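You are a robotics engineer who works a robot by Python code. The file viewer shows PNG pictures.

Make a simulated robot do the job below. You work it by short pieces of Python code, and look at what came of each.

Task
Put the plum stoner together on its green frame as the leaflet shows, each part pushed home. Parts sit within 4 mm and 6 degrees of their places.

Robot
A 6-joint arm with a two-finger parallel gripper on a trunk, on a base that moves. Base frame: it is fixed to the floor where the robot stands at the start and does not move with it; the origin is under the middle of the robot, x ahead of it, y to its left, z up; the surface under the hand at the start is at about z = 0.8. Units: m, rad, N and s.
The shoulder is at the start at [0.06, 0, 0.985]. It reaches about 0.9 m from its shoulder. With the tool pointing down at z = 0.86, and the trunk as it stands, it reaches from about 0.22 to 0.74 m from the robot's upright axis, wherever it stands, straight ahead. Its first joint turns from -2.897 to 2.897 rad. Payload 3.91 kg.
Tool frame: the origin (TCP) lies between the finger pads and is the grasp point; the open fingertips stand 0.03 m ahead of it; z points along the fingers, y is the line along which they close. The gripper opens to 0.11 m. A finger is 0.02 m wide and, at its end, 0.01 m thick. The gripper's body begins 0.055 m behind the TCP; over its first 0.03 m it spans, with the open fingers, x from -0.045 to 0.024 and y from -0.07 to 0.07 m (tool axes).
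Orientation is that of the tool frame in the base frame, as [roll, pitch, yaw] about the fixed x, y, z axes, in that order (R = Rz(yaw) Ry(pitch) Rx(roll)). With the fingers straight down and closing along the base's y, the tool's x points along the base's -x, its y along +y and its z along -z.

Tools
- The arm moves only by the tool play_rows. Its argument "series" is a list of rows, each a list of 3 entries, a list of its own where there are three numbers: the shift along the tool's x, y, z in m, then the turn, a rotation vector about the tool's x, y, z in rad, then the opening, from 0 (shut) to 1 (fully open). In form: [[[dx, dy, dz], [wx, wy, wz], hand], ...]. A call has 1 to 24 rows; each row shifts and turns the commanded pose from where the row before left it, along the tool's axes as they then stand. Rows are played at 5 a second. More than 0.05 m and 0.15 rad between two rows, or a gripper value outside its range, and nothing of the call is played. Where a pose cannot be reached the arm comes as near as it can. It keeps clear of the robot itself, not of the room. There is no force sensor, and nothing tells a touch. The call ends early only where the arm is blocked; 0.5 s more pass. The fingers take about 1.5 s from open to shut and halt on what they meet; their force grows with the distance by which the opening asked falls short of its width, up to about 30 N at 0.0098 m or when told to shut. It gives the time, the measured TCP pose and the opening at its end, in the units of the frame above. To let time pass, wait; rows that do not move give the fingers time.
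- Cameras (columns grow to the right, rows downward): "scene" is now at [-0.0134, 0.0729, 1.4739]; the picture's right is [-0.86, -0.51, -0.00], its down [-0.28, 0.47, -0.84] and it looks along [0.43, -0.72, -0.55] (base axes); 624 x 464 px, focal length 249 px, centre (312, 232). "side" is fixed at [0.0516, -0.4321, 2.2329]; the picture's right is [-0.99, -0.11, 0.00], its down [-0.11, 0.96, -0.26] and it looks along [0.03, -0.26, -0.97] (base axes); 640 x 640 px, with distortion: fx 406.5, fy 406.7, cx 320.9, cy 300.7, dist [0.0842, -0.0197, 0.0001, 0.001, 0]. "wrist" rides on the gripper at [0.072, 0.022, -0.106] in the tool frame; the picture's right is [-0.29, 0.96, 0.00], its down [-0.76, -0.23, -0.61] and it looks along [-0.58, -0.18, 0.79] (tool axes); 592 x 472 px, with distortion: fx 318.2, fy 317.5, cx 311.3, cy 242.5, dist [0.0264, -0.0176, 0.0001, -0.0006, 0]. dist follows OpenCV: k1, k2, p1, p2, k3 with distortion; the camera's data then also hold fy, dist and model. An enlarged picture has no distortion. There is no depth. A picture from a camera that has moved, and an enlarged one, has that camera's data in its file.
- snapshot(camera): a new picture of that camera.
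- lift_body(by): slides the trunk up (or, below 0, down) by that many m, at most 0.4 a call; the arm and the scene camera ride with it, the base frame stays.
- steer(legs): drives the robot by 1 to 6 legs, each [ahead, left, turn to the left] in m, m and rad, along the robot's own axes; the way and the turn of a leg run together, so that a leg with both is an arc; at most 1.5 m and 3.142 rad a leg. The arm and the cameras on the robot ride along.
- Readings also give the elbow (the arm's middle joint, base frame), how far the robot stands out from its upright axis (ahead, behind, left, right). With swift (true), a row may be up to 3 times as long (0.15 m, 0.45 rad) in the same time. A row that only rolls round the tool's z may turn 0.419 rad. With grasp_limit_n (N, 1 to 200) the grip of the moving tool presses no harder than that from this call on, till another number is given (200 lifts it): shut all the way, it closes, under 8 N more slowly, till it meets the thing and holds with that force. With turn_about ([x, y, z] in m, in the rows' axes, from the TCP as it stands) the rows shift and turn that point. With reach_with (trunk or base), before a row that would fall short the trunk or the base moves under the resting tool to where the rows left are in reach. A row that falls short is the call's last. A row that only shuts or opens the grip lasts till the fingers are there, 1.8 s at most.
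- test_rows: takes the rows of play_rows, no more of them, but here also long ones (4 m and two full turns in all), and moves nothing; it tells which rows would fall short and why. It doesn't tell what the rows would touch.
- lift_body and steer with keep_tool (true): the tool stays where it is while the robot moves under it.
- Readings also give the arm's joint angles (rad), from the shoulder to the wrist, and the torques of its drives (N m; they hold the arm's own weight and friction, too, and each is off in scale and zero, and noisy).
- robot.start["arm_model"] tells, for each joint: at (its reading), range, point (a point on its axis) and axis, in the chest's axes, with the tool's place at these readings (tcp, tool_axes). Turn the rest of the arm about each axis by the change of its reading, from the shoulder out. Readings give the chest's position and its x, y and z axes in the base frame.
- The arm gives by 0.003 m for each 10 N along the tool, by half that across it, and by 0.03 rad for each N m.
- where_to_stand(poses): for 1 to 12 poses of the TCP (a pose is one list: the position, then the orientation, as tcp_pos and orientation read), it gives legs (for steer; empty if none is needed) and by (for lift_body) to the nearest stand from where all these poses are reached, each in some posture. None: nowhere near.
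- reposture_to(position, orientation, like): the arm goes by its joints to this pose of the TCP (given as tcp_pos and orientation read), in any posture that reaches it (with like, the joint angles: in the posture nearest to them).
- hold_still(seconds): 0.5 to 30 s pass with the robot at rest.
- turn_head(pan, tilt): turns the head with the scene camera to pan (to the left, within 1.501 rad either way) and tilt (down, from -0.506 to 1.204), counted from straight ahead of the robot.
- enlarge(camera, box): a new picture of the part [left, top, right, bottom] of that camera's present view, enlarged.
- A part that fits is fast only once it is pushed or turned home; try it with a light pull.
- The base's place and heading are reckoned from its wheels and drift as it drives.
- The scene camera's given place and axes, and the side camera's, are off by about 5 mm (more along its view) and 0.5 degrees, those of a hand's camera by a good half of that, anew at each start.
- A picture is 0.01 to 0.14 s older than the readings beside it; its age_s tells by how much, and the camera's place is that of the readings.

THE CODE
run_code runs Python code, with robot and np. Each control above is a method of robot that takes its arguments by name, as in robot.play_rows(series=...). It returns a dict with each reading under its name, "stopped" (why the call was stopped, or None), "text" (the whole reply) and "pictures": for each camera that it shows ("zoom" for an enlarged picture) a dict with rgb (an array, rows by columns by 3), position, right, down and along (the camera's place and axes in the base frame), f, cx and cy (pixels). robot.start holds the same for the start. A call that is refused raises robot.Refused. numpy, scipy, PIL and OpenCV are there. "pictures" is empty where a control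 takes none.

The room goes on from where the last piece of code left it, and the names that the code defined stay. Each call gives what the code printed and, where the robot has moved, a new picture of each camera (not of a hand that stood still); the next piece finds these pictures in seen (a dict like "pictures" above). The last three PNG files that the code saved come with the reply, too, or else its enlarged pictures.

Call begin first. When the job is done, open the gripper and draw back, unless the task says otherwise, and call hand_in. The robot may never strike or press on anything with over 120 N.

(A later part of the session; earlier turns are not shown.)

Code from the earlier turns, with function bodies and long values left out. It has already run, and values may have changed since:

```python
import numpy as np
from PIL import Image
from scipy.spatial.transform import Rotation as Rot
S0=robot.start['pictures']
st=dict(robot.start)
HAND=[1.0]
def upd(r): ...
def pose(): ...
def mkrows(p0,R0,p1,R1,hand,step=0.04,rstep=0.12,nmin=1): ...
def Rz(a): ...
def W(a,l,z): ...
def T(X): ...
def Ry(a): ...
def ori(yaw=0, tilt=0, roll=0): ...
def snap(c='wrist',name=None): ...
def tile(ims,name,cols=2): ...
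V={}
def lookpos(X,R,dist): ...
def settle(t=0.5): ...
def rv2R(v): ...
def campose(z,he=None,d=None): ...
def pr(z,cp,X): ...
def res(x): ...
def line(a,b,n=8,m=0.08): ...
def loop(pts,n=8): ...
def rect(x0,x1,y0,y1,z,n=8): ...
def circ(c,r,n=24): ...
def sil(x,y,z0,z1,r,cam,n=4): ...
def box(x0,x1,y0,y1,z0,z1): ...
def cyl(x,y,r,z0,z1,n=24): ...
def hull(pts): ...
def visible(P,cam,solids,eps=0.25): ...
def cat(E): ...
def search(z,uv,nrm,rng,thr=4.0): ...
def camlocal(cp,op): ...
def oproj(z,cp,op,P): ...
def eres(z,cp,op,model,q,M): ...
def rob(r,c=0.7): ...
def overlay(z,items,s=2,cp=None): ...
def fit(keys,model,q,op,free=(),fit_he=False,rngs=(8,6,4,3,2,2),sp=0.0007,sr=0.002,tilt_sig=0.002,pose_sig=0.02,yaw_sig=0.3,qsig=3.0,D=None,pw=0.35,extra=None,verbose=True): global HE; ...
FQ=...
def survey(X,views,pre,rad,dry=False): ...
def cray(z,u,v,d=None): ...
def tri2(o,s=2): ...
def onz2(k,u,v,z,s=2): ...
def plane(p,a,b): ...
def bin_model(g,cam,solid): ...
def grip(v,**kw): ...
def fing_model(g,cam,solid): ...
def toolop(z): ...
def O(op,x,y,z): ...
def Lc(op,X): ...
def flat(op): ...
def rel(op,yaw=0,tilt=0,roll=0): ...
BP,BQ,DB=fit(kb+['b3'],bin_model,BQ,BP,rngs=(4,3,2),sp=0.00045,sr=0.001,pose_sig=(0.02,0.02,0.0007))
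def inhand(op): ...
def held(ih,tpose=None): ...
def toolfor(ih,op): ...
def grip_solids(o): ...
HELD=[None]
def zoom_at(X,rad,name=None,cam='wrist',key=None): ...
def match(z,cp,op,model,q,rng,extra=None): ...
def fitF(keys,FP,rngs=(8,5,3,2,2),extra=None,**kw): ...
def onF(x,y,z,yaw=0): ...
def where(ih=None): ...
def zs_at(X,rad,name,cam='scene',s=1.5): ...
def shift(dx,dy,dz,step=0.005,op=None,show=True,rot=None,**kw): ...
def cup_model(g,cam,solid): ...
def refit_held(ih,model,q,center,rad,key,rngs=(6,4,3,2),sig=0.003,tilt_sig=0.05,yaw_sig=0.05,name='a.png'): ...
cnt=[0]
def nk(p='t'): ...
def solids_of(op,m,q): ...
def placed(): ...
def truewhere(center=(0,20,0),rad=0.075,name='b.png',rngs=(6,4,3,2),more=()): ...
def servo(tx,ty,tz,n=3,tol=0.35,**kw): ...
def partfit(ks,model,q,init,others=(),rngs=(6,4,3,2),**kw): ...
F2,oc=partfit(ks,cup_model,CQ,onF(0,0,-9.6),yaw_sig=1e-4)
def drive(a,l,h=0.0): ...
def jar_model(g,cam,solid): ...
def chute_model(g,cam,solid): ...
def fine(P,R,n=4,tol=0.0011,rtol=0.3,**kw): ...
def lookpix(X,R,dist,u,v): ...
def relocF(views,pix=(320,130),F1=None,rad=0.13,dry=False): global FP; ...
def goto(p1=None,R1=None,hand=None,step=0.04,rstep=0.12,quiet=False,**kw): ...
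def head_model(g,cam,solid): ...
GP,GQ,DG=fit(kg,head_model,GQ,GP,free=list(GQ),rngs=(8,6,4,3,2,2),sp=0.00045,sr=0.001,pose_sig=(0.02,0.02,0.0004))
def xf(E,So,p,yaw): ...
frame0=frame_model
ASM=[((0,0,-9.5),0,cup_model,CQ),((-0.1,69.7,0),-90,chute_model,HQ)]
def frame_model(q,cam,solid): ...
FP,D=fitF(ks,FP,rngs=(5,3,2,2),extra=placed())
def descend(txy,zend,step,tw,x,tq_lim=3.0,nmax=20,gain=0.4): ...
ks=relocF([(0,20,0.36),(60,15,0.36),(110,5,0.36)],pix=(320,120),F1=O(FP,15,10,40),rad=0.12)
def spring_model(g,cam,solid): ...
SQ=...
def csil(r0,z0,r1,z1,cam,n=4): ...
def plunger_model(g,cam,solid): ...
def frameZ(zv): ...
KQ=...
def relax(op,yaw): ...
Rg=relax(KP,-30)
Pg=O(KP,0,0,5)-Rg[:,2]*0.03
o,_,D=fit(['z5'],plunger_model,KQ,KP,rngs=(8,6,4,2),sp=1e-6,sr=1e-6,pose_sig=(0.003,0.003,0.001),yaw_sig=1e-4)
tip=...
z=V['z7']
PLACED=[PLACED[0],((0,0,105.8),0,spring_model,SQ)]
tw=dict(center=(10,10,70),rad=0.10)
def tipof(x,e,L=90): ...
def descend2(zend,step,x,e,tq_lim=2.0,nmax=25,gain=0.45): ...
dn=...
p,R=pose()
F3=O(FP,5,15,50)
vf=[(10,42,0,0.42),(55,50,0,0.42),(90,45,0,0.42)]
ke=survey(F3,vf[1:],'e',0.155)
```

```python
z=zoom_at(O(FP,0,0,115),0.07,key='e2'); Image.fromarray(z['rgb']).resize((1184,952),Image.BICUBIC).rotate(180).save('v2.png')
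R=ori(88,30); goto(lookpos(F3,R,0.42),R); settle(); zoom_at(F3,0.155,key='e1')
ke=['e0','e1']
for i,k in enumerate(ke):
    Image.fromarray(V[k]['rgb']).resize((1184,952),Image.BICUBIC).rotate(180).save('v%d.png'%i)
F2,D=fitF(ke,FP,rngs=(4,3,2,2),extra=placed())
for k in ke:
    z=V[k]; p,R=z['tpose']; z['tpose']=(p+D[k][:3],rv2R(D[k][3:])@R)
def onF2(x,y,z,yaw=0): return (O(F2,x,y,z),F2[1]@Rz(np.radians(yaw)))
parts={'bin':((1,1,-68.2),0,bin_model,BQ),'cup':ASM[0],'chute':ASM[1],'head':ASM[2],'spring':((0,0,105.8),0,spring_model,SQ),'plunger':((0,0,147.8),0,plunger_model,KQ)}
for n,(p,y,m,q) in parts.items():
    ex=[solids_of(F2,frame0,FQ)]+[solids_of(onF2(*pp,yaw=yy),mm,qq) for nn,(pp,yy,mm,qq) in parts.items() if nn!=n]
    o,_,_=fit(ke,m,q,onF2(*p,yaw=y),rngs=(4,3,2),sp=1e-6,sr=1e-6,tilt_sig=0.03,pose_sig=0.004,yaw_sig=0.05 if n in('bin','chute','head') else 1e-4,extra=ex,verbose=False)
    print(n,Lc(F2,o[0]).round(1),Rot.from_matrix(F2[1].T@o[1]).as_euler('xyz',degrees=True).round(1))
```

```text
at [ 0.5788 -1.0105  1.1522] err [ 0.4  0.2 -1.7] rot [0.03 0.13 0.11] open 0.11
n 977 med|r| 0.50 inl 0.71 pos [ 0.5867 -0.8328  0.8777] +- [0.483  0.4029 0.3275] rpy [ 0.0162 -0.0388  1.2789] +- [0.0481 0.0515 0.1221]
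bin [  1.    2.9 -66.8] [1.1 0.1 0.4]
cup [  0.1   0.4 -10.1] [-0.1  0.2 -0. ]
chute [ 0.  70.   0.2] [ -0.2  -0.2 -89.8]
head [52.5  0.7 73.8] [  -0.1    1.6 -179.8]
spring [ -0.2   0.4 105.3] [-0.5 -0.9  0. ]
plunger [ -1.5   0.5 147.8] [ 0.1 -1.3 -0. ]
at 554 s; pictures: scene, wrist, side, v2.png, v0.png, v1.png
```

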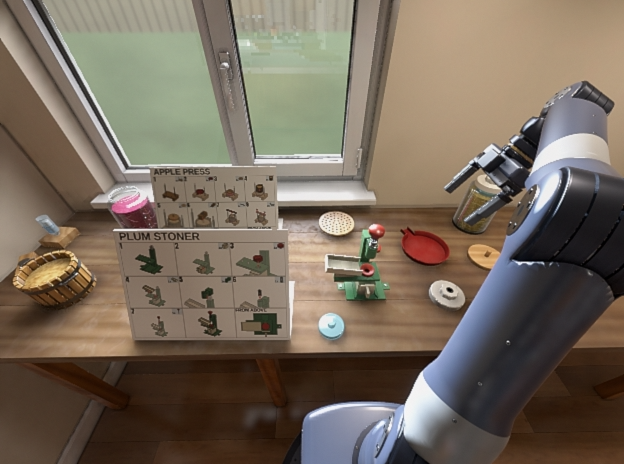

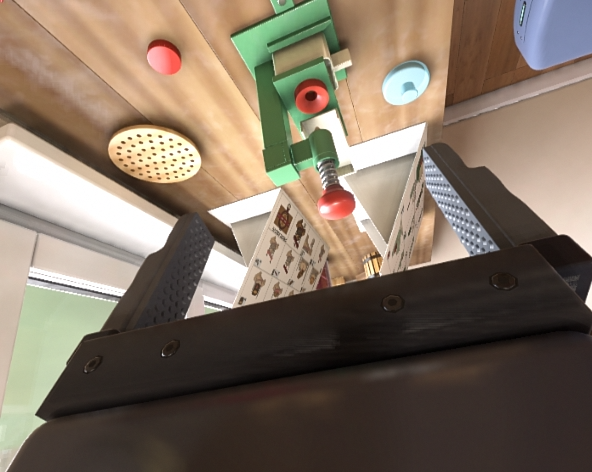

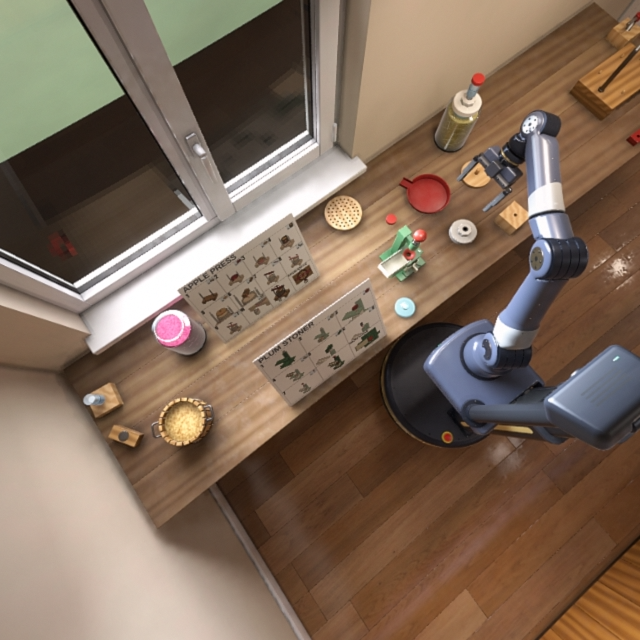

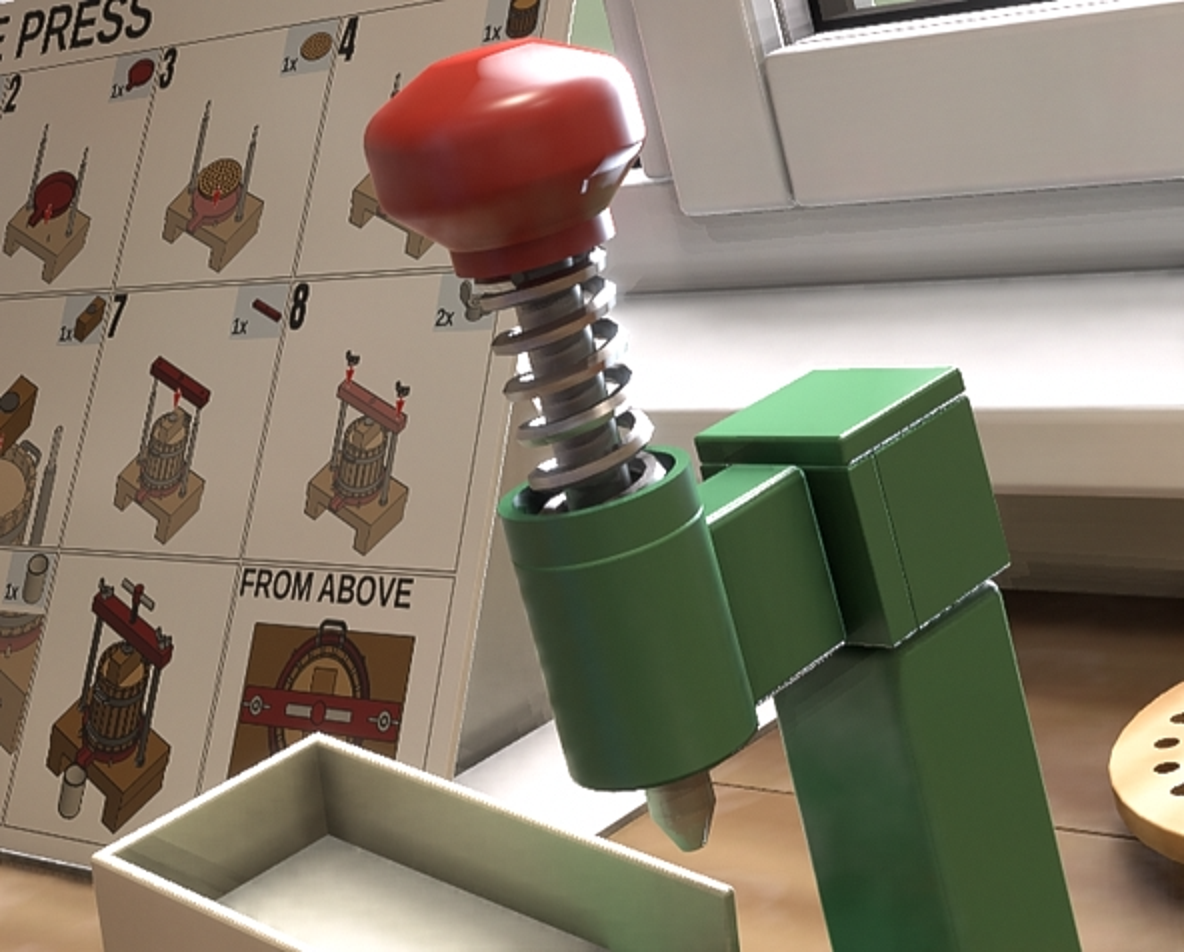

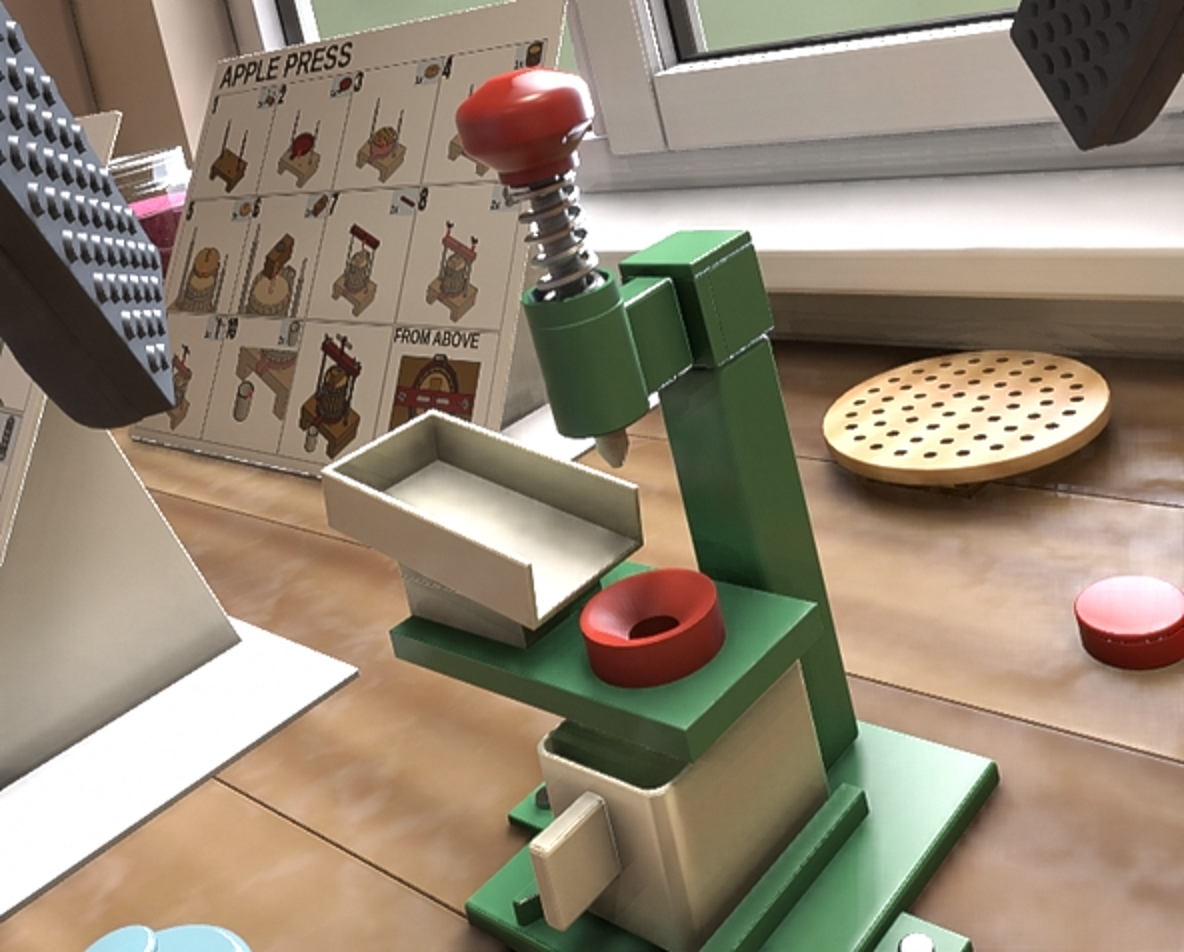

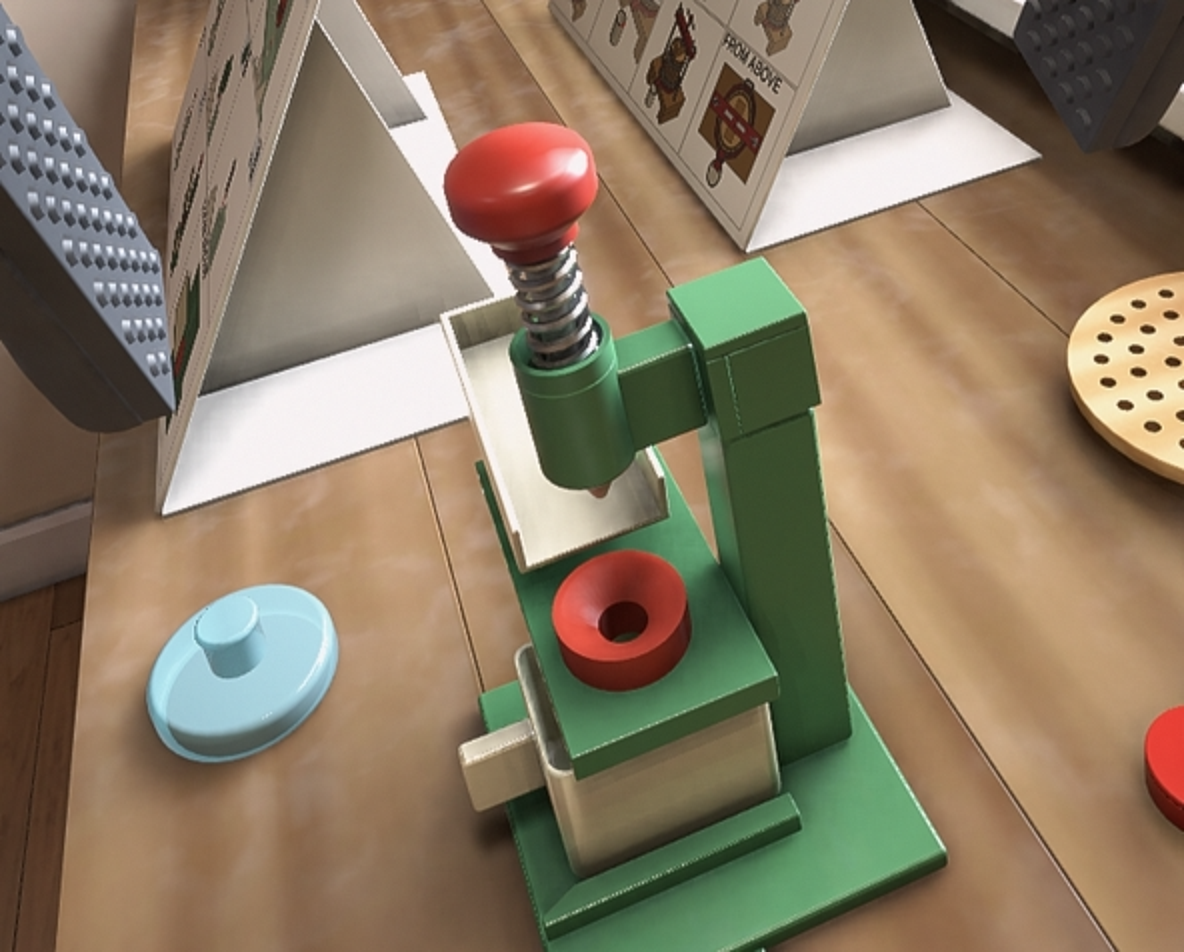

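```python
upd(robot.hold_still(seconds=10))
zoom_at(F3,0.155,key='e3')
goto(W(0.46,-0.95,1.17),ori(40,20))
R=ori(12,22); goto(lookpos(F3,R,0.40),R); settle(); zoom_at(F3,0.15,key='e4')
Image.fromarray(V['e4']['rgb']).resize((1184,952),Image.BICUBIC).rotate(180).save('v0.png')
ke=['e3','e4']
F2,D=fitF(ke,FP,rngs=(4,3,2,2),extra=placed())
for k in ke:
    z=V[k]; p,R=z['tpose']; z['tpose']=(p+D[k][:3],rv2R(D[k][3:])@R)
for n,(p,y,m,q) in parts.items():
    ex=[solids_of(F2,frame0,FQ)]+[solids_of(onF2(*pp,yaw=yy),mm,qq) for nn,(pp,yy,mm,qq) in parts.items() if nn!=n]
    o,_,_=fit(ke,m,q,onF2(*p,yaw=y),rngs=(4,3,2),sp=1e-6,sr=1e-6,tilt_sig=0.03,pose_sig=0.004,yaw_sig=0.05 if n in('bin','chute','head') else 1e-4,extra=ex,verbose=False)
    print(n,Lc(F2,o[0]).round(1),Rot.from_matrix(F2[1].T@o[1]).as_euler('xyz',degrees=True).round(1))
goto(W(0.46,-0.90,1.22),ori(0,5))
drive(-0.08,-0.83)
now=snap('side')['rgb']
tile([Image.fromarray(S0['side']['rgb']),Image.fromarray(now),Image.fromarray(np.clip(np.abs(now.astype(int)-S0['side']['rgb'])*3,0,255).astype(np.uint8))],'v1.png',3)
```

```text
at [ 0.4591 -0.9498  1.1737] err [-0.9  0.2  3.7] rot [0.3  0.03 0.05] open 0.11
at [ 0.4437 -0.8439  1.1603] err [-2.  -1.5 -3.1] rot [0.02 0.06 0.01] open 0.11
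n 898 med|r| 0.41 inl 0.73 pos [ 0.5872 -0.8317  0.8774] +- [0.4344 0.4049 0.3389] rpy [-0.0001 -0.03    1.2613] +- [0.049  0.0502 0.1153]
bin [  1.    2.1 -66.3] [ 0.2 -0.1  0.6]
cup [ 0.1  0.  -9.8] [-0.1 -0.1  0. ]
chute [-0.1 69.7  0.4] [ -0.1  -0.3 -89.8]
head [52.5  0.3 74.2] [   0.2    2.  -179.9]
spring [ -0.5   0.2 105.2] [ 0.2 -0.5 -0. ]
plunger [ -1.7   0.3 148. ] [ 0.2 -1.3 -0. ]
at [ 0.4613 -0.8994  1.2215] err [1.3 0.6 1.5] rot [-0.26 -0.04  0.29] open 0.11
base [-0.075  -0.8296  0.007 ] tcp [ 0.2844 -0.9006  1.2208]
at 572 s; pictures: scene, wrist, side, v0.png, v1.png
```

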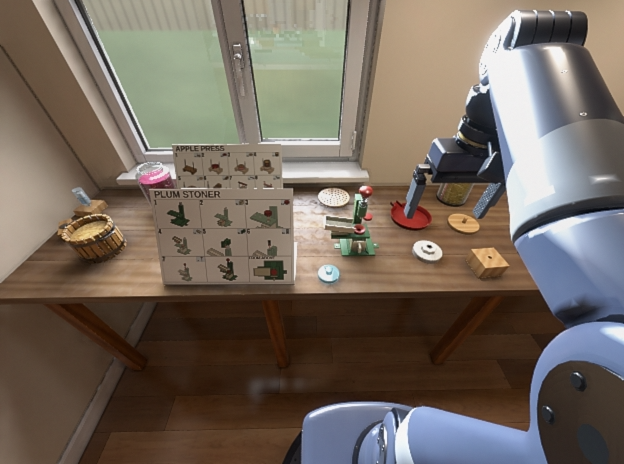

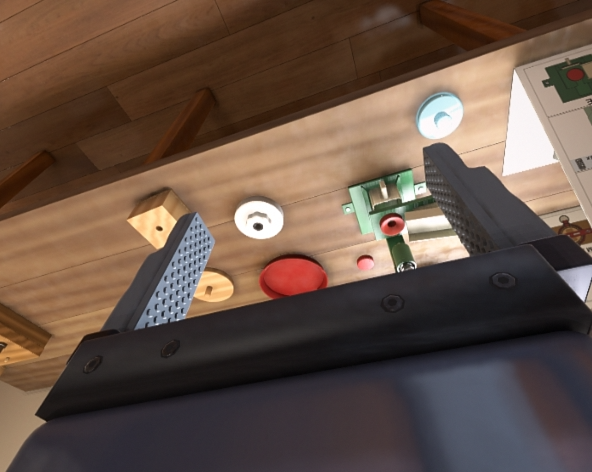

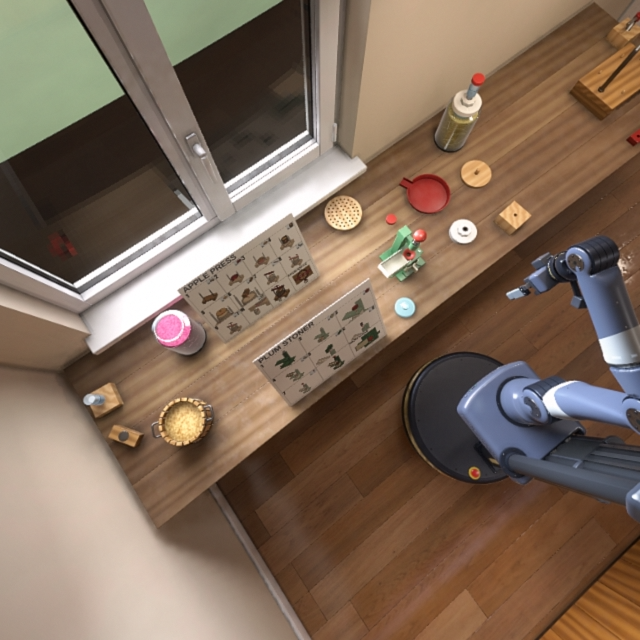

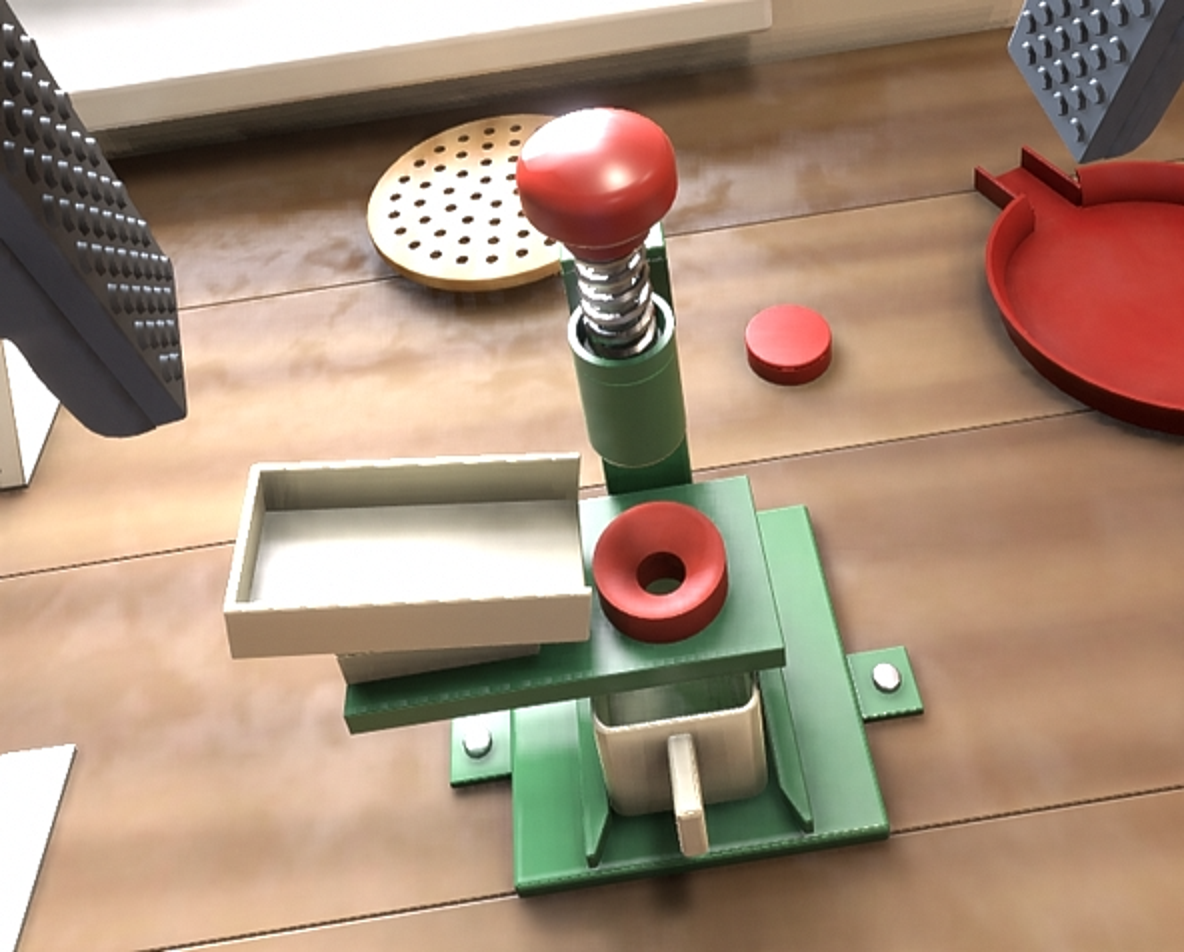

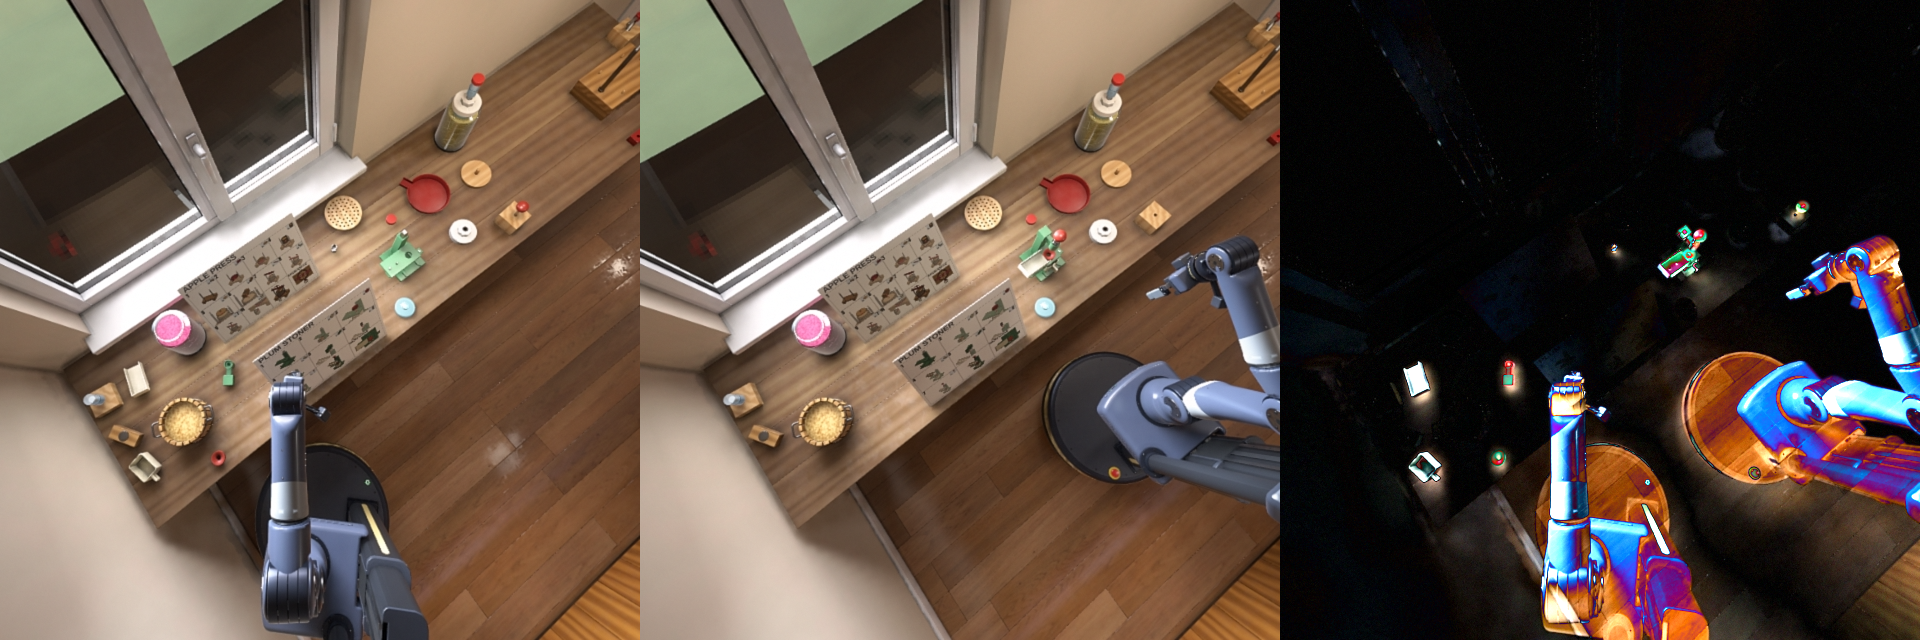

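```python
print(ks)
def headcheck(keys,withsp,name):
    global frame_model
    fm=frame_model; save=list(ASM); del ASM[2:]
    hs=solids_of(onF(52,0,73,180),head_model,GQ)
    ex0=[solids_of(onF(1,1,-68.2),bin_model,BQ),hs]+([solids_of(onF(0,0,105.8),spring_model,SQ),solids_of(onF(0,0,147.8),plunger_model,KQ)] if withsp else [])
    F2,D=fitF(keys,FP,rngs=(4,3,2,2),extra=ex0)
    ASM[:]=save
    old={k:V[k]['tpose'] for k in keys}
    for k in keys:
        z=V[k]; p,R=z['tpose']; z['tpose']=(p+D[k][:3],rv2R(D[k][3:])@R)
    ex=[solids_of(F2,frame0,FQ)]+ex0[2:]
    for pitch in(0,2):
        init=(O(F2,52,0,73.3+pitch*0.4),F2[1]@Rz(np.pi)@Ry(np.radians(pitch)))
        o,_,_=fit(keys,head_model,GQ,init,rngs=(4,3,2,2),sp=1e-6,sr=1e-6,tilt_sig=0.03,pose_sig=0.004,yaw_sig=0.05,extra=ex,verbose=True)
        print('   head',Lc(F2,o[0]).round(2),Rot.from_matrix(F2[1].T@o[1]).as_euler('xyz',degrees=True).round(2),'barrel top',Lc(F2,O(o,52,0,40.9)).round(2))
    lev=(O(F2,52,0,73.3),F2[1]@Rz(np.pi))
    ims=[]
    for k in keys[:3]:
        im=overlay(V[k],[(lev,head_model,GQ)],s=4); c=oproj(V[k],campose(V[k]),lev,np.array([[25,0,20.]]))[0]*4
        ims.append(im.crop((int(c[0]-300),int(c[1]-300),int(c[0]+300),int(c[1]+300))))
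    tile(ims,name,3)
    for k in keys: V[k]['tpose']=old[k]
headcheck(ks,False,'a.png')
headcheck(['e0','e3','e4'],True,'b.png')
```

```text
['k74', 'k75', 'k76']
n 826 med|r| 0.31 inl 0.85 pos [ 0.5872 -0.8319  0.8778] +- [0.3214 0.3134 0.3119] rpy [0.0213 0.0115 1.3929] +- [0.0523 0.0523 0.0797]
n 636 med|r| 0.34 inl 0.75 pos [ 0.6391 -0.8304  0.9516] +- [0.1261 0.1343 0.1796] rpy [   0.005     0.1186 -178.358 ] +- [0.2017 0.2083 0.1465]
   head [51.95  0.2  73.83] [   0.01    0.12 -179.75] barrel top [ -0.13  -0.02 114.62]
n 636 med|r| 0.36 inl 0.77 pos [ 0.6391 -0.8304  0.9516] +- [0.1269 0.1356 0.1812] rpy [   0.0659    0.1302 -178.3377] +- [0.2049 0.2122 0.1449]
   head [51.96  0.2  73.79] [   0.07    0.13 -179.73] barrel top [ -0.14  -0.   114.58]
n 939 med|r| 0.36 inl 0.81 pos [ 0.5871 -0.8322  0.8776] +- [0.4114 0.3372 0.328 ] rpy [ 0.0397 -0.0003  1.2207] +- [0.0529 0.0534 0.1106]
n 470 med|r| 0.36 inl 0.87 pos [ 0.6394 -0.8306  0.9517] +- [0.2341 0.2364 0.1851] rpy [   0.1285    1.8852 -178.6545] +- [0.2747 0.2948 0.3239]
   head [52.38  0.43 74.12] [   0.13    1.89 -179.88] barrel top [ -0.94   0.4  113.29]
n 471 med|r| 0.36 inl 0.86 pos [ 0.6394 -0.8307  0.9518] +- [0.2334 0.2358 0.1855] rpy [   0.127     1.9816 -178.7111] +- [0.2738 0.2963 0.3211]
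   head [52.39  0.37 74.17] [   0.13    1.98 -179.93] barrel top [ -0.99   0.4  113.24]
at 572 s; pictures: a.png, b.png
```

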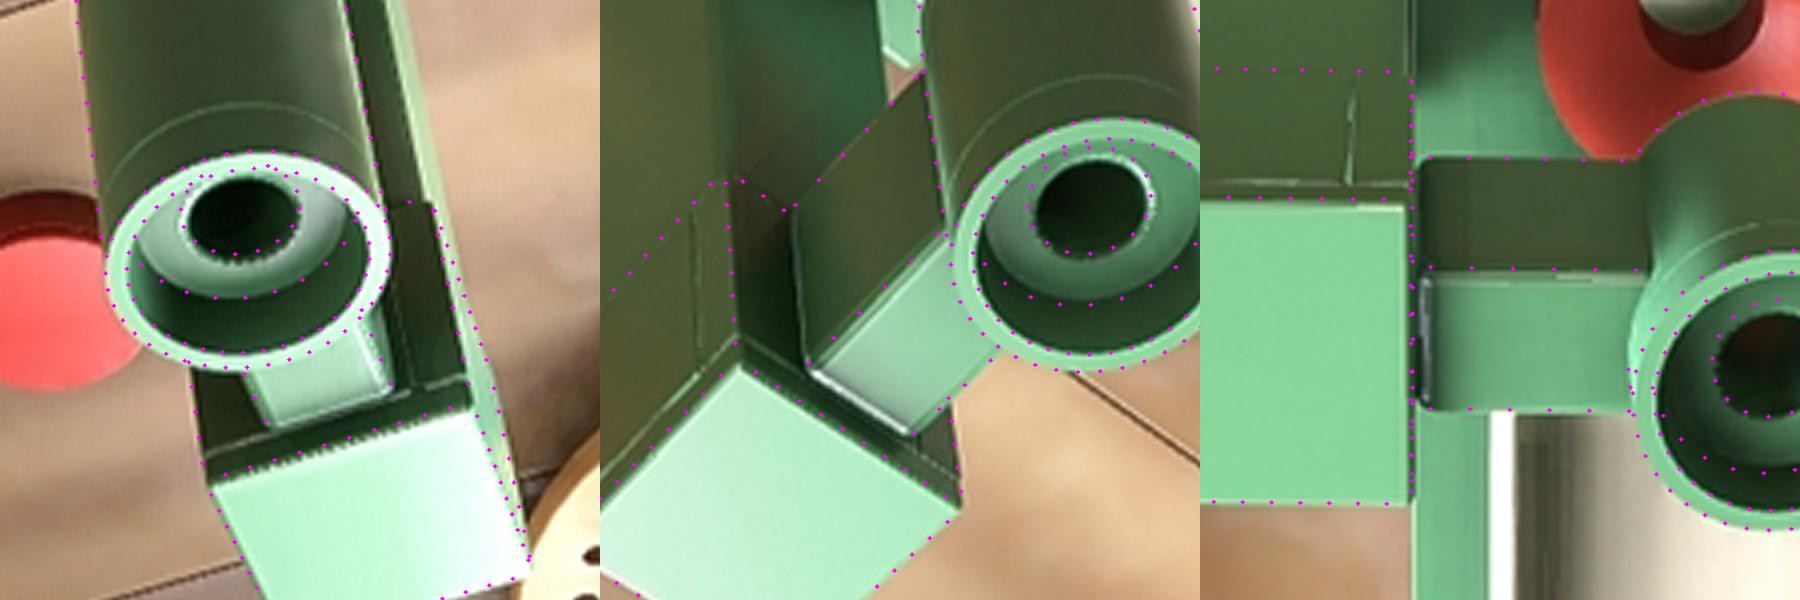

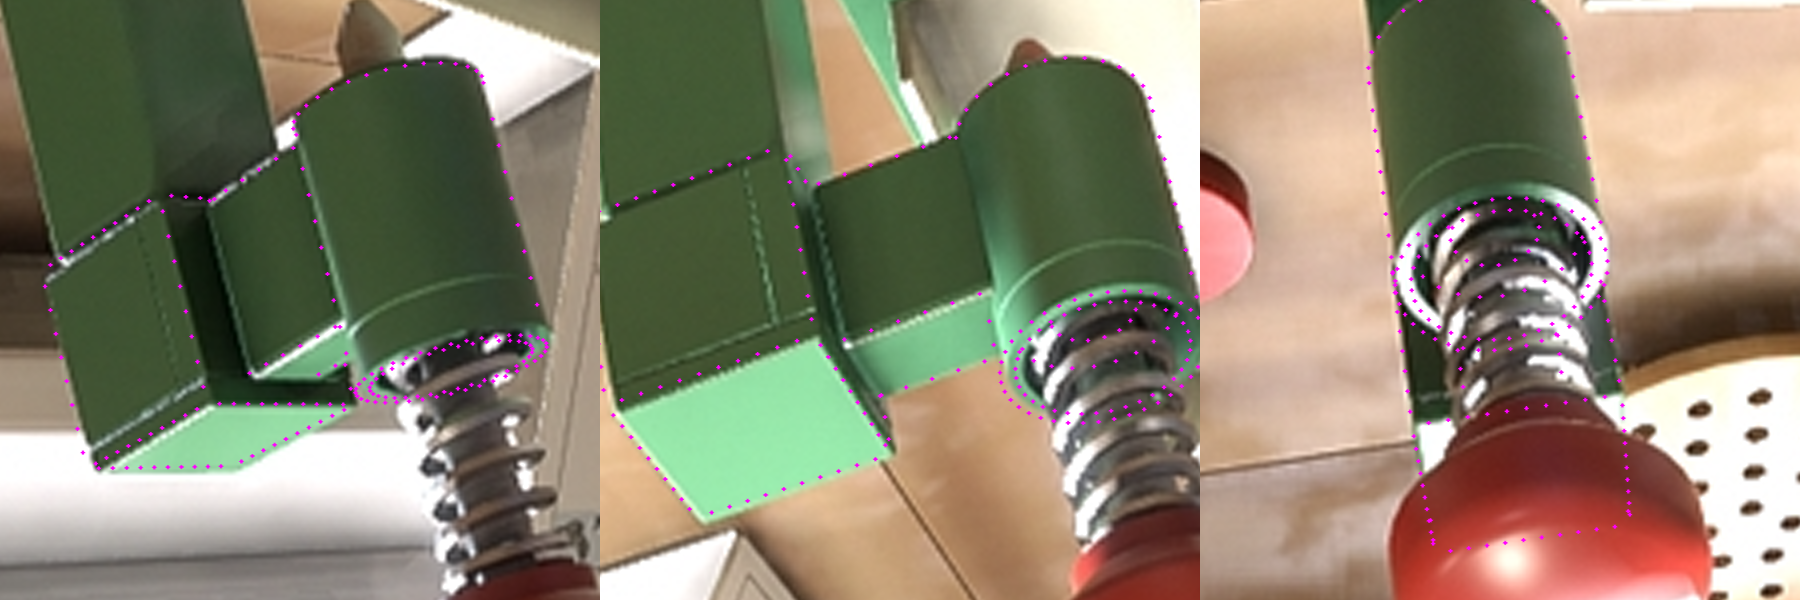

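```python
tk=sorted([k for k in V if k[0]=='t' and k[1:].isdigit() and int(k[1:])>76],key=lambda k:int(k[1:]))
def head_pitch(k):
    z=V[k]; save=list(ASM); del ASM[2:]
    ex0=[solids_of(onF(1,1,-68.2),bin_model,BQ),solids_of(onF(52,0,73.8,180),head_model,GQ),solids_of(onF(0,0,105.8),spring_model,SQ)]
    _,_,D=fit([k],frame_model,FQ,FP,rngs=(4,3,2),sp=0.001,sr=0.0015,tilt_sig=1e-6,pose_sig=1e-6,yaw_sig=1e-6,extra=ex0,verbose=False); ASM[:]=save
    cp=campose(z,None,D[k]); best=[]
    ps=np.arange(-1,3.1,0.25)
    for p in ps:
        Rr=Ry(-np.radians(p)); piv=np.array([40.,0,73.8]); org=piv+Rr@(np.array([52,0,73.8])-piv)
        op=(O(FP,*org),FP[1]@Rr@Rz(np.pi)); M=match(z,cp,op,head_model,GQ,2.5,ex0[2:]); r=eres(z,cp,op,head_model,GQ,M)
        best.append(np.sum(np.exp(-r**2/0.5)))
    return ps[int(np.argmax(best))],max(best)
for k in tk[14:16]+tk[22:-22:6]+tk[-22:]:
    print(k,'tool z',round(Lc(FP,V[k]['tp'])[2]-34.5,1),head_pitch(k))
```

```text
t91 tool z 118.8 (np.float64(1.5), np.float64(36.40141160935556))
t92 tool z 118.8 (np.float64(1.5), np.float64(31.316131605459695))
t99 tool z 247.5 (np.float64(1.5), np.float64(96.71671963793099))
t105 tool z 215.5 (np.float64(1.75), np.float64(89.26197558972041))
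t111 tool z 188.9 (np.float64(1.5), np.float64(83.12636658892231))
t117 tool z 164.3 (np.float64(1.5), np.float64(79.01918472468681))
t118 tool z 158.4 (np.float64(1.5), np.float64(66.07523600845089))
t119 tool z 154.2 (np.float64(1.25), np.float64(62.58574644522771))
t120 tool z 150.4 (np.float64(1.5), np.float64(33.7986517365641))
t121 tool z 149.7 (np.float64(1.5), np.float64(30.603487584407965))
t122 tool z 148.5 (np.float64(-0.75), np.float64(30.551521360069565))
t123 tool z 148.0 (np.float64(-0.5), np.float64(25.395969725023487))
t124 tool z 147.8 (np.float64(1.75), np.float64(34.586267864387764))
t125 tool z 147.7 (np.float64(2.0), np.float64(34.48601682240841))
t126 tool z 147.6 (np.float64(2.0), np.float64(29.405314577725104))
t127 tool z 147.5 (np.float64(2.0), np.float64(47.12077107374398))
t128 tool z 147.4 (np.float64(2.0), np.float64(35.93289685490207))
t129 tool z 147.9 (np.float64(2.0), np.float64(29.470998655581095))
t130 tool z 148.2 (np.float64(-0.75), np.float64(22.917919794329574))
t131 tool z 149.2 (np.float64(-1.0), np.float64(25.312214513655807))
t132 tool z 147.2 (np.float64(-0.25), np.float64(21.153272783869618))
t133 tool z 147.1 (np.float64(2.0), np.float64(25.48999711097766))
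t134 tool z 146.9 (np.float64(-0.25), np.float64(26.80731197987092))
t135 tool z 146.7 (np.float64(2.25), np.float64(33.22560212199018))
t136 tool z 147.0 (np.float64(2.5), np.float64(51.780036229637844))
t137 tool z 146.8 (np.float64(2.5), np.float64(43.147847746046025))
t138 tool z 146.7 (np.float64(2.0), np.float64(36.774091900434776))
at 572 s; pictures: none, as the robot has not moved
```

```python
for k in ['k74','k75','k76']+tk[:23]+['e0','e3','e4']:
    print(k,'tool z',round(Lc(FP,V[k]['tp'])[2]-46,1),head_pitch(k))
```

```text
k74 tool z 207.2 (np.float64(0.0), np.float64(108.37279502066355))
k75 tool z 217.0 (np.float64(0.25), np.float64(101.55432587771512))
k76 tool z 230.4 (np.float64(0.25), np.float64(102.50990435827244))
t77 tool z 124.2 (np.float64(0.25), np.float64(54.54489155686116))
t78 tool z 120.7 (np.float64(0.25), np.float64(55.5078679986695))
t79 tool z 118.1 (np.float64(0.25), np.float64(48.327871296280556))
t80 tool z 115.4 (np.float64(0.25), np.float64(49.35922102277001))
t81 tool z 112.9 (np.float64(0.25), np.float64(42.960968316179176))
t82 tool z 111.2 (np.float64(0.0), np.float64(50.911316638866914))
t83 tool z 107.3 (np.float64(0.25), np.float64(37.434640404021))
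t84 tool z 106.3 (np.float64(-0.75), np.float64(28.04968512518605))
t85 tool z 106.0 (np.float64(-0.75), np.float64(26.709329258399883))
t86 tool z 105.9 (np.float64(1.5), np.float64(37.2333071705344))
t87 tool z 105.1 (np.float64(1.75), np.float64(42.68460099888005))
t88 tool z 105.2 (np.float64(1.75), np.float64(28.63976480723559))
t89 tool z 105.2 (np.float64(1.75), np.float64(25.89090655453232))
t90 tool z 105.6 (np.float64(1.5), np.float64(38.8597975887037))
t91 tool z 107.3 (np.float64(1.5), np.float64(36.40141160935556))
t92 tool z 107.3 (np.float64(1.5), np.float64(31.316131605459695))
t93 tool z 107.2 (np.float64(1.5), np.float64(35.44609953325515))
t94 tool z 105.7 (np.float64(1.5), np.float64(31.335080805348472))
t95 tool z 104.2 (np.float64(1.5), np.float64(70.32961598835425))
t96 tool z 164.2 (np.float64(1.0), np.float64(57.153114356741035))
t97 tool z 244.9 (np.float64(1.5), np.float64(98.50570257335234))
t98 tool z 237.8 (np.float64(1.5), np.float64(92.83862856040899))
t99 tool z 236.0 (np.float64(1.5), np.float64(96.71671963793099))
e0 tool z 148.9 (np.float64(1.75), np.float64(109.64605670661854))
e3 tool z 228.2 (np.float64(1.5), np.float64(111.3030513916693))
e4 tool z 236.6 (np.float64(2.0), np.float64(75.76176707321596))
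at 572 s; pictures: none, as the robot has not moved
```

```python
del ASM[2:]
def headpose(p):
    Rr=Ry(-np.radians(p)); piv=np.array([40.,0,73.8]); org=piv+Rr@(np.array([52,0,73.8])-piv)
    return (O(FP,*org),FP[1]@Rr@Rz(np.pi))
PLACED=[PLACED[0],((-0.5,0,105.3),0,spring_model,SQ),((-1.7,0,148),0,plunger_model,KQ),((52,0,73.8),180,head_model,GQ)]
drive(0.06,-0.83)
ks2=relocF([(0,20,0.40),(60,15,0.40),(100,10,0.40)],pix=(320,120),F1=O(FP,15,10,50),rad=0.13)
Rg=rel(FP,0,-7); tip=O(FP,51,0,85); Pg=tip-Rg[:,2]*0.03
goto(Pg+[0,0,0.17],Rg,hand=0.48); goto(Pg+[0,0,0.11],Rg,step=0.02); fine(Pg+[0,0,0.11],Rg)
goto(Pg+[0,0,0.04],Rg,step=0.012)
zs_at(O(FP,30,0,160),0.12,'c.png');
```

```text
base [ 0.0583 -0.8314  0.014 ] tcp [ 0.4166 -0.8998  1.2218]
would fall short: row 5 (row 5: joint 5 at its end (1 is at the shoulder); short by 0.004 m and 0.035 rad; the last pose is in reach with the trunk moved by 0.05 m; with reach_with the robot looks for a place from which the rows are in reach)
Traceback (most recent call last):
  File "code99", line 8, in <module>
    ks2=relocF([(0,20,0.40),(60,15,0.40),(100,10,0.40)],pix=(320,120),F1=O(FP,15,10,50),rad=0.13)
  File "code54", line 13, in relocF
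    goto(P,R,quiet=True); settle(); k=nk('k'); zoom_at(F1,rad,key=k); ks.append(k)
    ~~~~^^^^^^^^^^^^^^^^
  File "code60", line 11, in goto
    if 'every row is in reach' not in t: print(t); raise RuntimeError('not in reach')
                                                   ^^^^^^^^^^^^^^^^^^^^^^^^^^^^^^^^^^
RuntimeError: not in reach
at 578 s; pictures: scene, wrist, side, 1228_zoom.png, 1233_zoom.png
```

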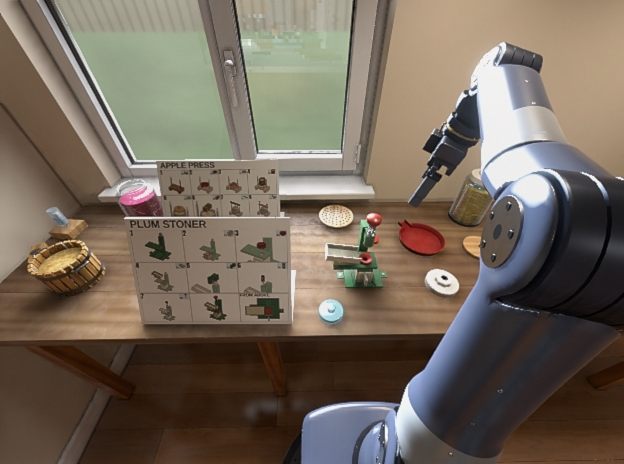

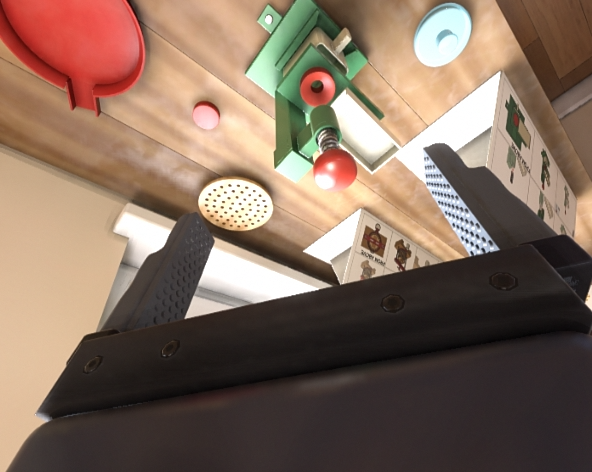

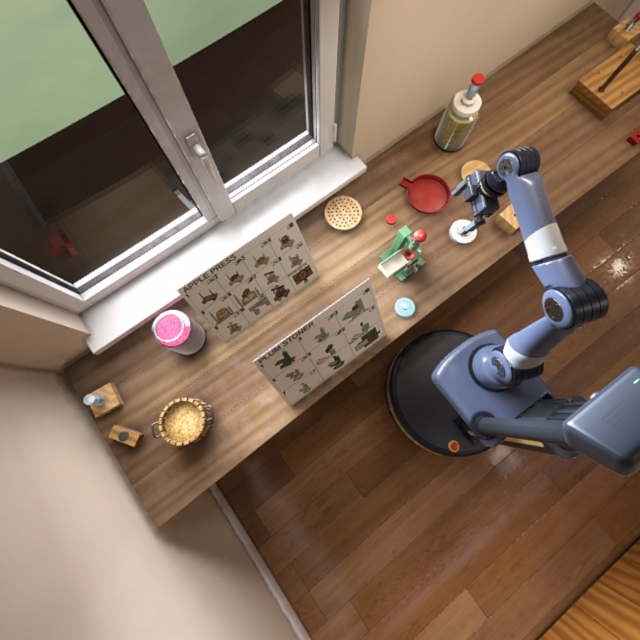

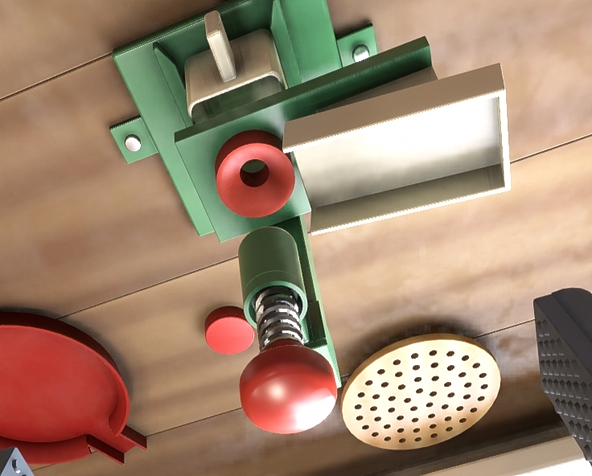

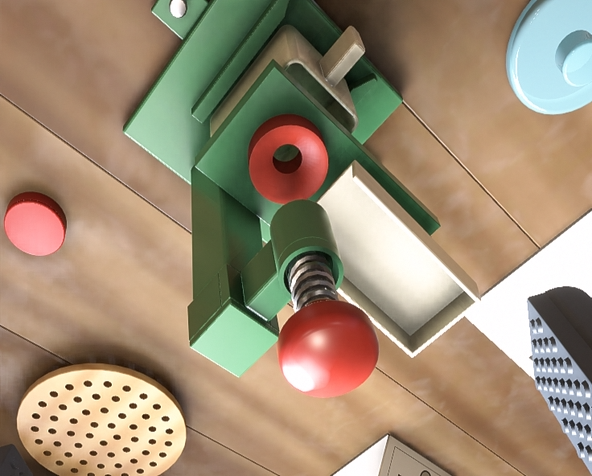

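```python
print(st.keys())
print(T(pose()[0]), cnt)
print(FP)
```

```text
dict_keys(['stopped', 'text', 'time', 'tcp_pos', 'orientation', 'opening', 'joint angles', 'joint torques', 'elbow', 'trunk travel left (down, up)', 'robot x, y, heading', 'stands out', 'chest position', 'chest axes', 'head pan, tilt', 'pictures', 'arm_model', "joints allow a turn about the tool's z of", 'out of reach, approached as far as the arm can'])
[ 0.5468 -0.916   1.1851] [140]
(array([-0.1836, -1.0014,  0.8778]), array([[ 0.7176,  0.6965,  0.    ],
       [-0.6965,  0.7176, -0.    ],
       [-0.    ,  0.    ,  1.    ]]))
at 578 s; pictures: none, as the robot has not moved
```

```python
ks=['k%d'%(cnt[0]-1),'k%d'%cnt[0]]
print([k in V for k in ks])
FP_old=FP
FP,D=fitF(ks,FP,rngs=(12,8,5,3,2,2),extra=placed())
print(T(FP[0]),T(FP_old[0]))
tile([overlay(V[k],[(FP,frame_model,FQ),(headpose(1.9),head_model,GQ)],s=2,cp=campose(V[k],None,D[k])) for k in ks],'a.png',2)
print(GQ); print(FQ); print(KQ); print(SQ)
print(st['text'])
```

```text
[True, True]
n 583 med|r| 0.34 inl 0.84 pos [ 0.587  -0.8335  0.8777] +- [0.4224 0.4017 0.3633] rpy [0.0129 0.0115 1.3409] +- [0.0543 0.0545 0.103 ]
[ 0.587  -0.8335  0.8777] [ 0.5872 -0.8317  0.8778]
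{'b': np.float64(15.836408482341024), 'h': np.float64(33.61833173061283), 'bx': np.float64(52.02634641895017), 'r': np.float64(14.503644366974273), 'ht': np.float64(40.91113927853052), 'rc': np.float64(12.340523278470236), 'hc': np.float64(32.842564721933826), 'rb': np.float64(6.1260572225171055), 'aw': np.float64(7.422294711874663), 'az0': np.float64(1.2332219970807612), 'az1': np.float64(29.319133185169946)}
{'px0': np.float64(-27.7353968717679), 'px1': np.float64(36.82919420574174), 'py0': np.float64(-33.659085611181624), 'py1': np.float64(99.5977750614699), 'pt': np.float64(9.910438290389438), 'hr': np.float64(12.642560822230589), 'p1': np.float64(53.82958543828922), 'p2': np.float64(85.7335606804626), 'pz': np.float64(12.213813982352711), 'pr': np.float64(3.9453709364048195), 'ptr': np.float64(2.2996553926718404), 'tx': np.float64(51.80618454681492), 'tw': np.float64(8.977531800830775), 'tz': np.float64(101.62786152506803), 'ttw': np.float64(6.4916517361537185), 'tc': np.float64(3.596915513925389), 'tb': 74.0, 'bx0': np.float64(-48.48989418992998), 'bx1': np.float64(74.31465579445035), 'by': np.float64(59.20238732074605), 'bz': np.float64(-68.23737329987422), 'ri': np.float64(27.818007608069138), 'ro': np.float64(35.61910719887836), 'rz': np.float64(-60.0501456057821), 'cw': 14.7}
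{'rr': np.float64(4.963778071751831), 'r0': np.float64(11.896302814137472), 'z1': np.float64(3.8171543242576815), 'r2': np.float64(19.72440275245104), 'z2': np.float64(12.34579854656495), 'r3': np.float64(19.82657175473748), 'z3': np.float64(22.183536265844367), 'r4': np.float64(17.415180902422524), 'z4': np.float64(25.32823241651447), 'z5': 29.5, 'Lv': 92, 'L': 93}
{'r': np.float64(9.607737997156633), 'ri': np.float64(6.979798462681057), 'h': np.float64(39.43159470680411), 'zb': np.float64(3.5898248404873634)}
time: 577.9
tcp_pos: [-0.272, -1.0315, 1.1851]
orientation: [-3.138, 0.261, -2.89]
opening: 0.11
joint angles: [0.325, 0.333, 0.0, 1.018, 0.258, 1.726, -1.311]
joint torques: [1.13, -12.26, -0.28, -6.64, 0.17, -0.03, 0.02]
elbow: [-0.4722, -0.744, 1.3385]
trunk travel left (down, up): [-0.425, 0.165]
robot x, y, heading: [-0.5532, -0.6234, -0.782]
stands out: [0.557, 0.296, 0.296, 0.296]
chest position: [-0.5552, -0.6207, 0.9848]
chest axes: [[0.7072, -0.707, -0.0005], [0.707, 0.7072, -0.0002], [0.0005, -0.0002, 1.0]]
head pan, tilt: [0.0, 0.75]
at 578 s; pictures: none, as the robot has not moved
```

```python
import os
print(os.getcwd(), os.listdir('.')[:30])
tile([overlay(V[k],[(FP,frame_model,FQ),(headpose(1.9),head_model,GQ)],s=2,cp=campose(V[k],None,D[k])) for k in ks],'b1.png',2)
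def reach(P,R):
    p0,R0=pose()
    t=robot.test_rows(series=mkrows(p0,R0,np.array(P,float),R,HAND[0],0.05,0.15)[:24])['text']
    return t
for tl in(0,-7):
    Rg=rel(FP,0,tl); tip=O(FP,51,0,85); Pg=tip-Rg[:,2]*0.03
    print(tl,T(Pg),reach(Pg,Rg)); print(reach(Pg+[0,0,0.13],Rg))
```

```text
/workdir/runs/start0 ['now.json', '.link', '.new', 'a.png', 'v0.png', '.mark', 'v1.png', 'c.png', 'v2.png', '.shown', 'printed.txt', 'pics', 'b.png']
0 [ 0.638  -0.8323  0.9927] every row is in reach
every row is in reach
-7 [ 0.6416 -0.8322  0.9924] every row is in reach
every row is in reach
at 578 s; pictures: scene, wrist, side
```

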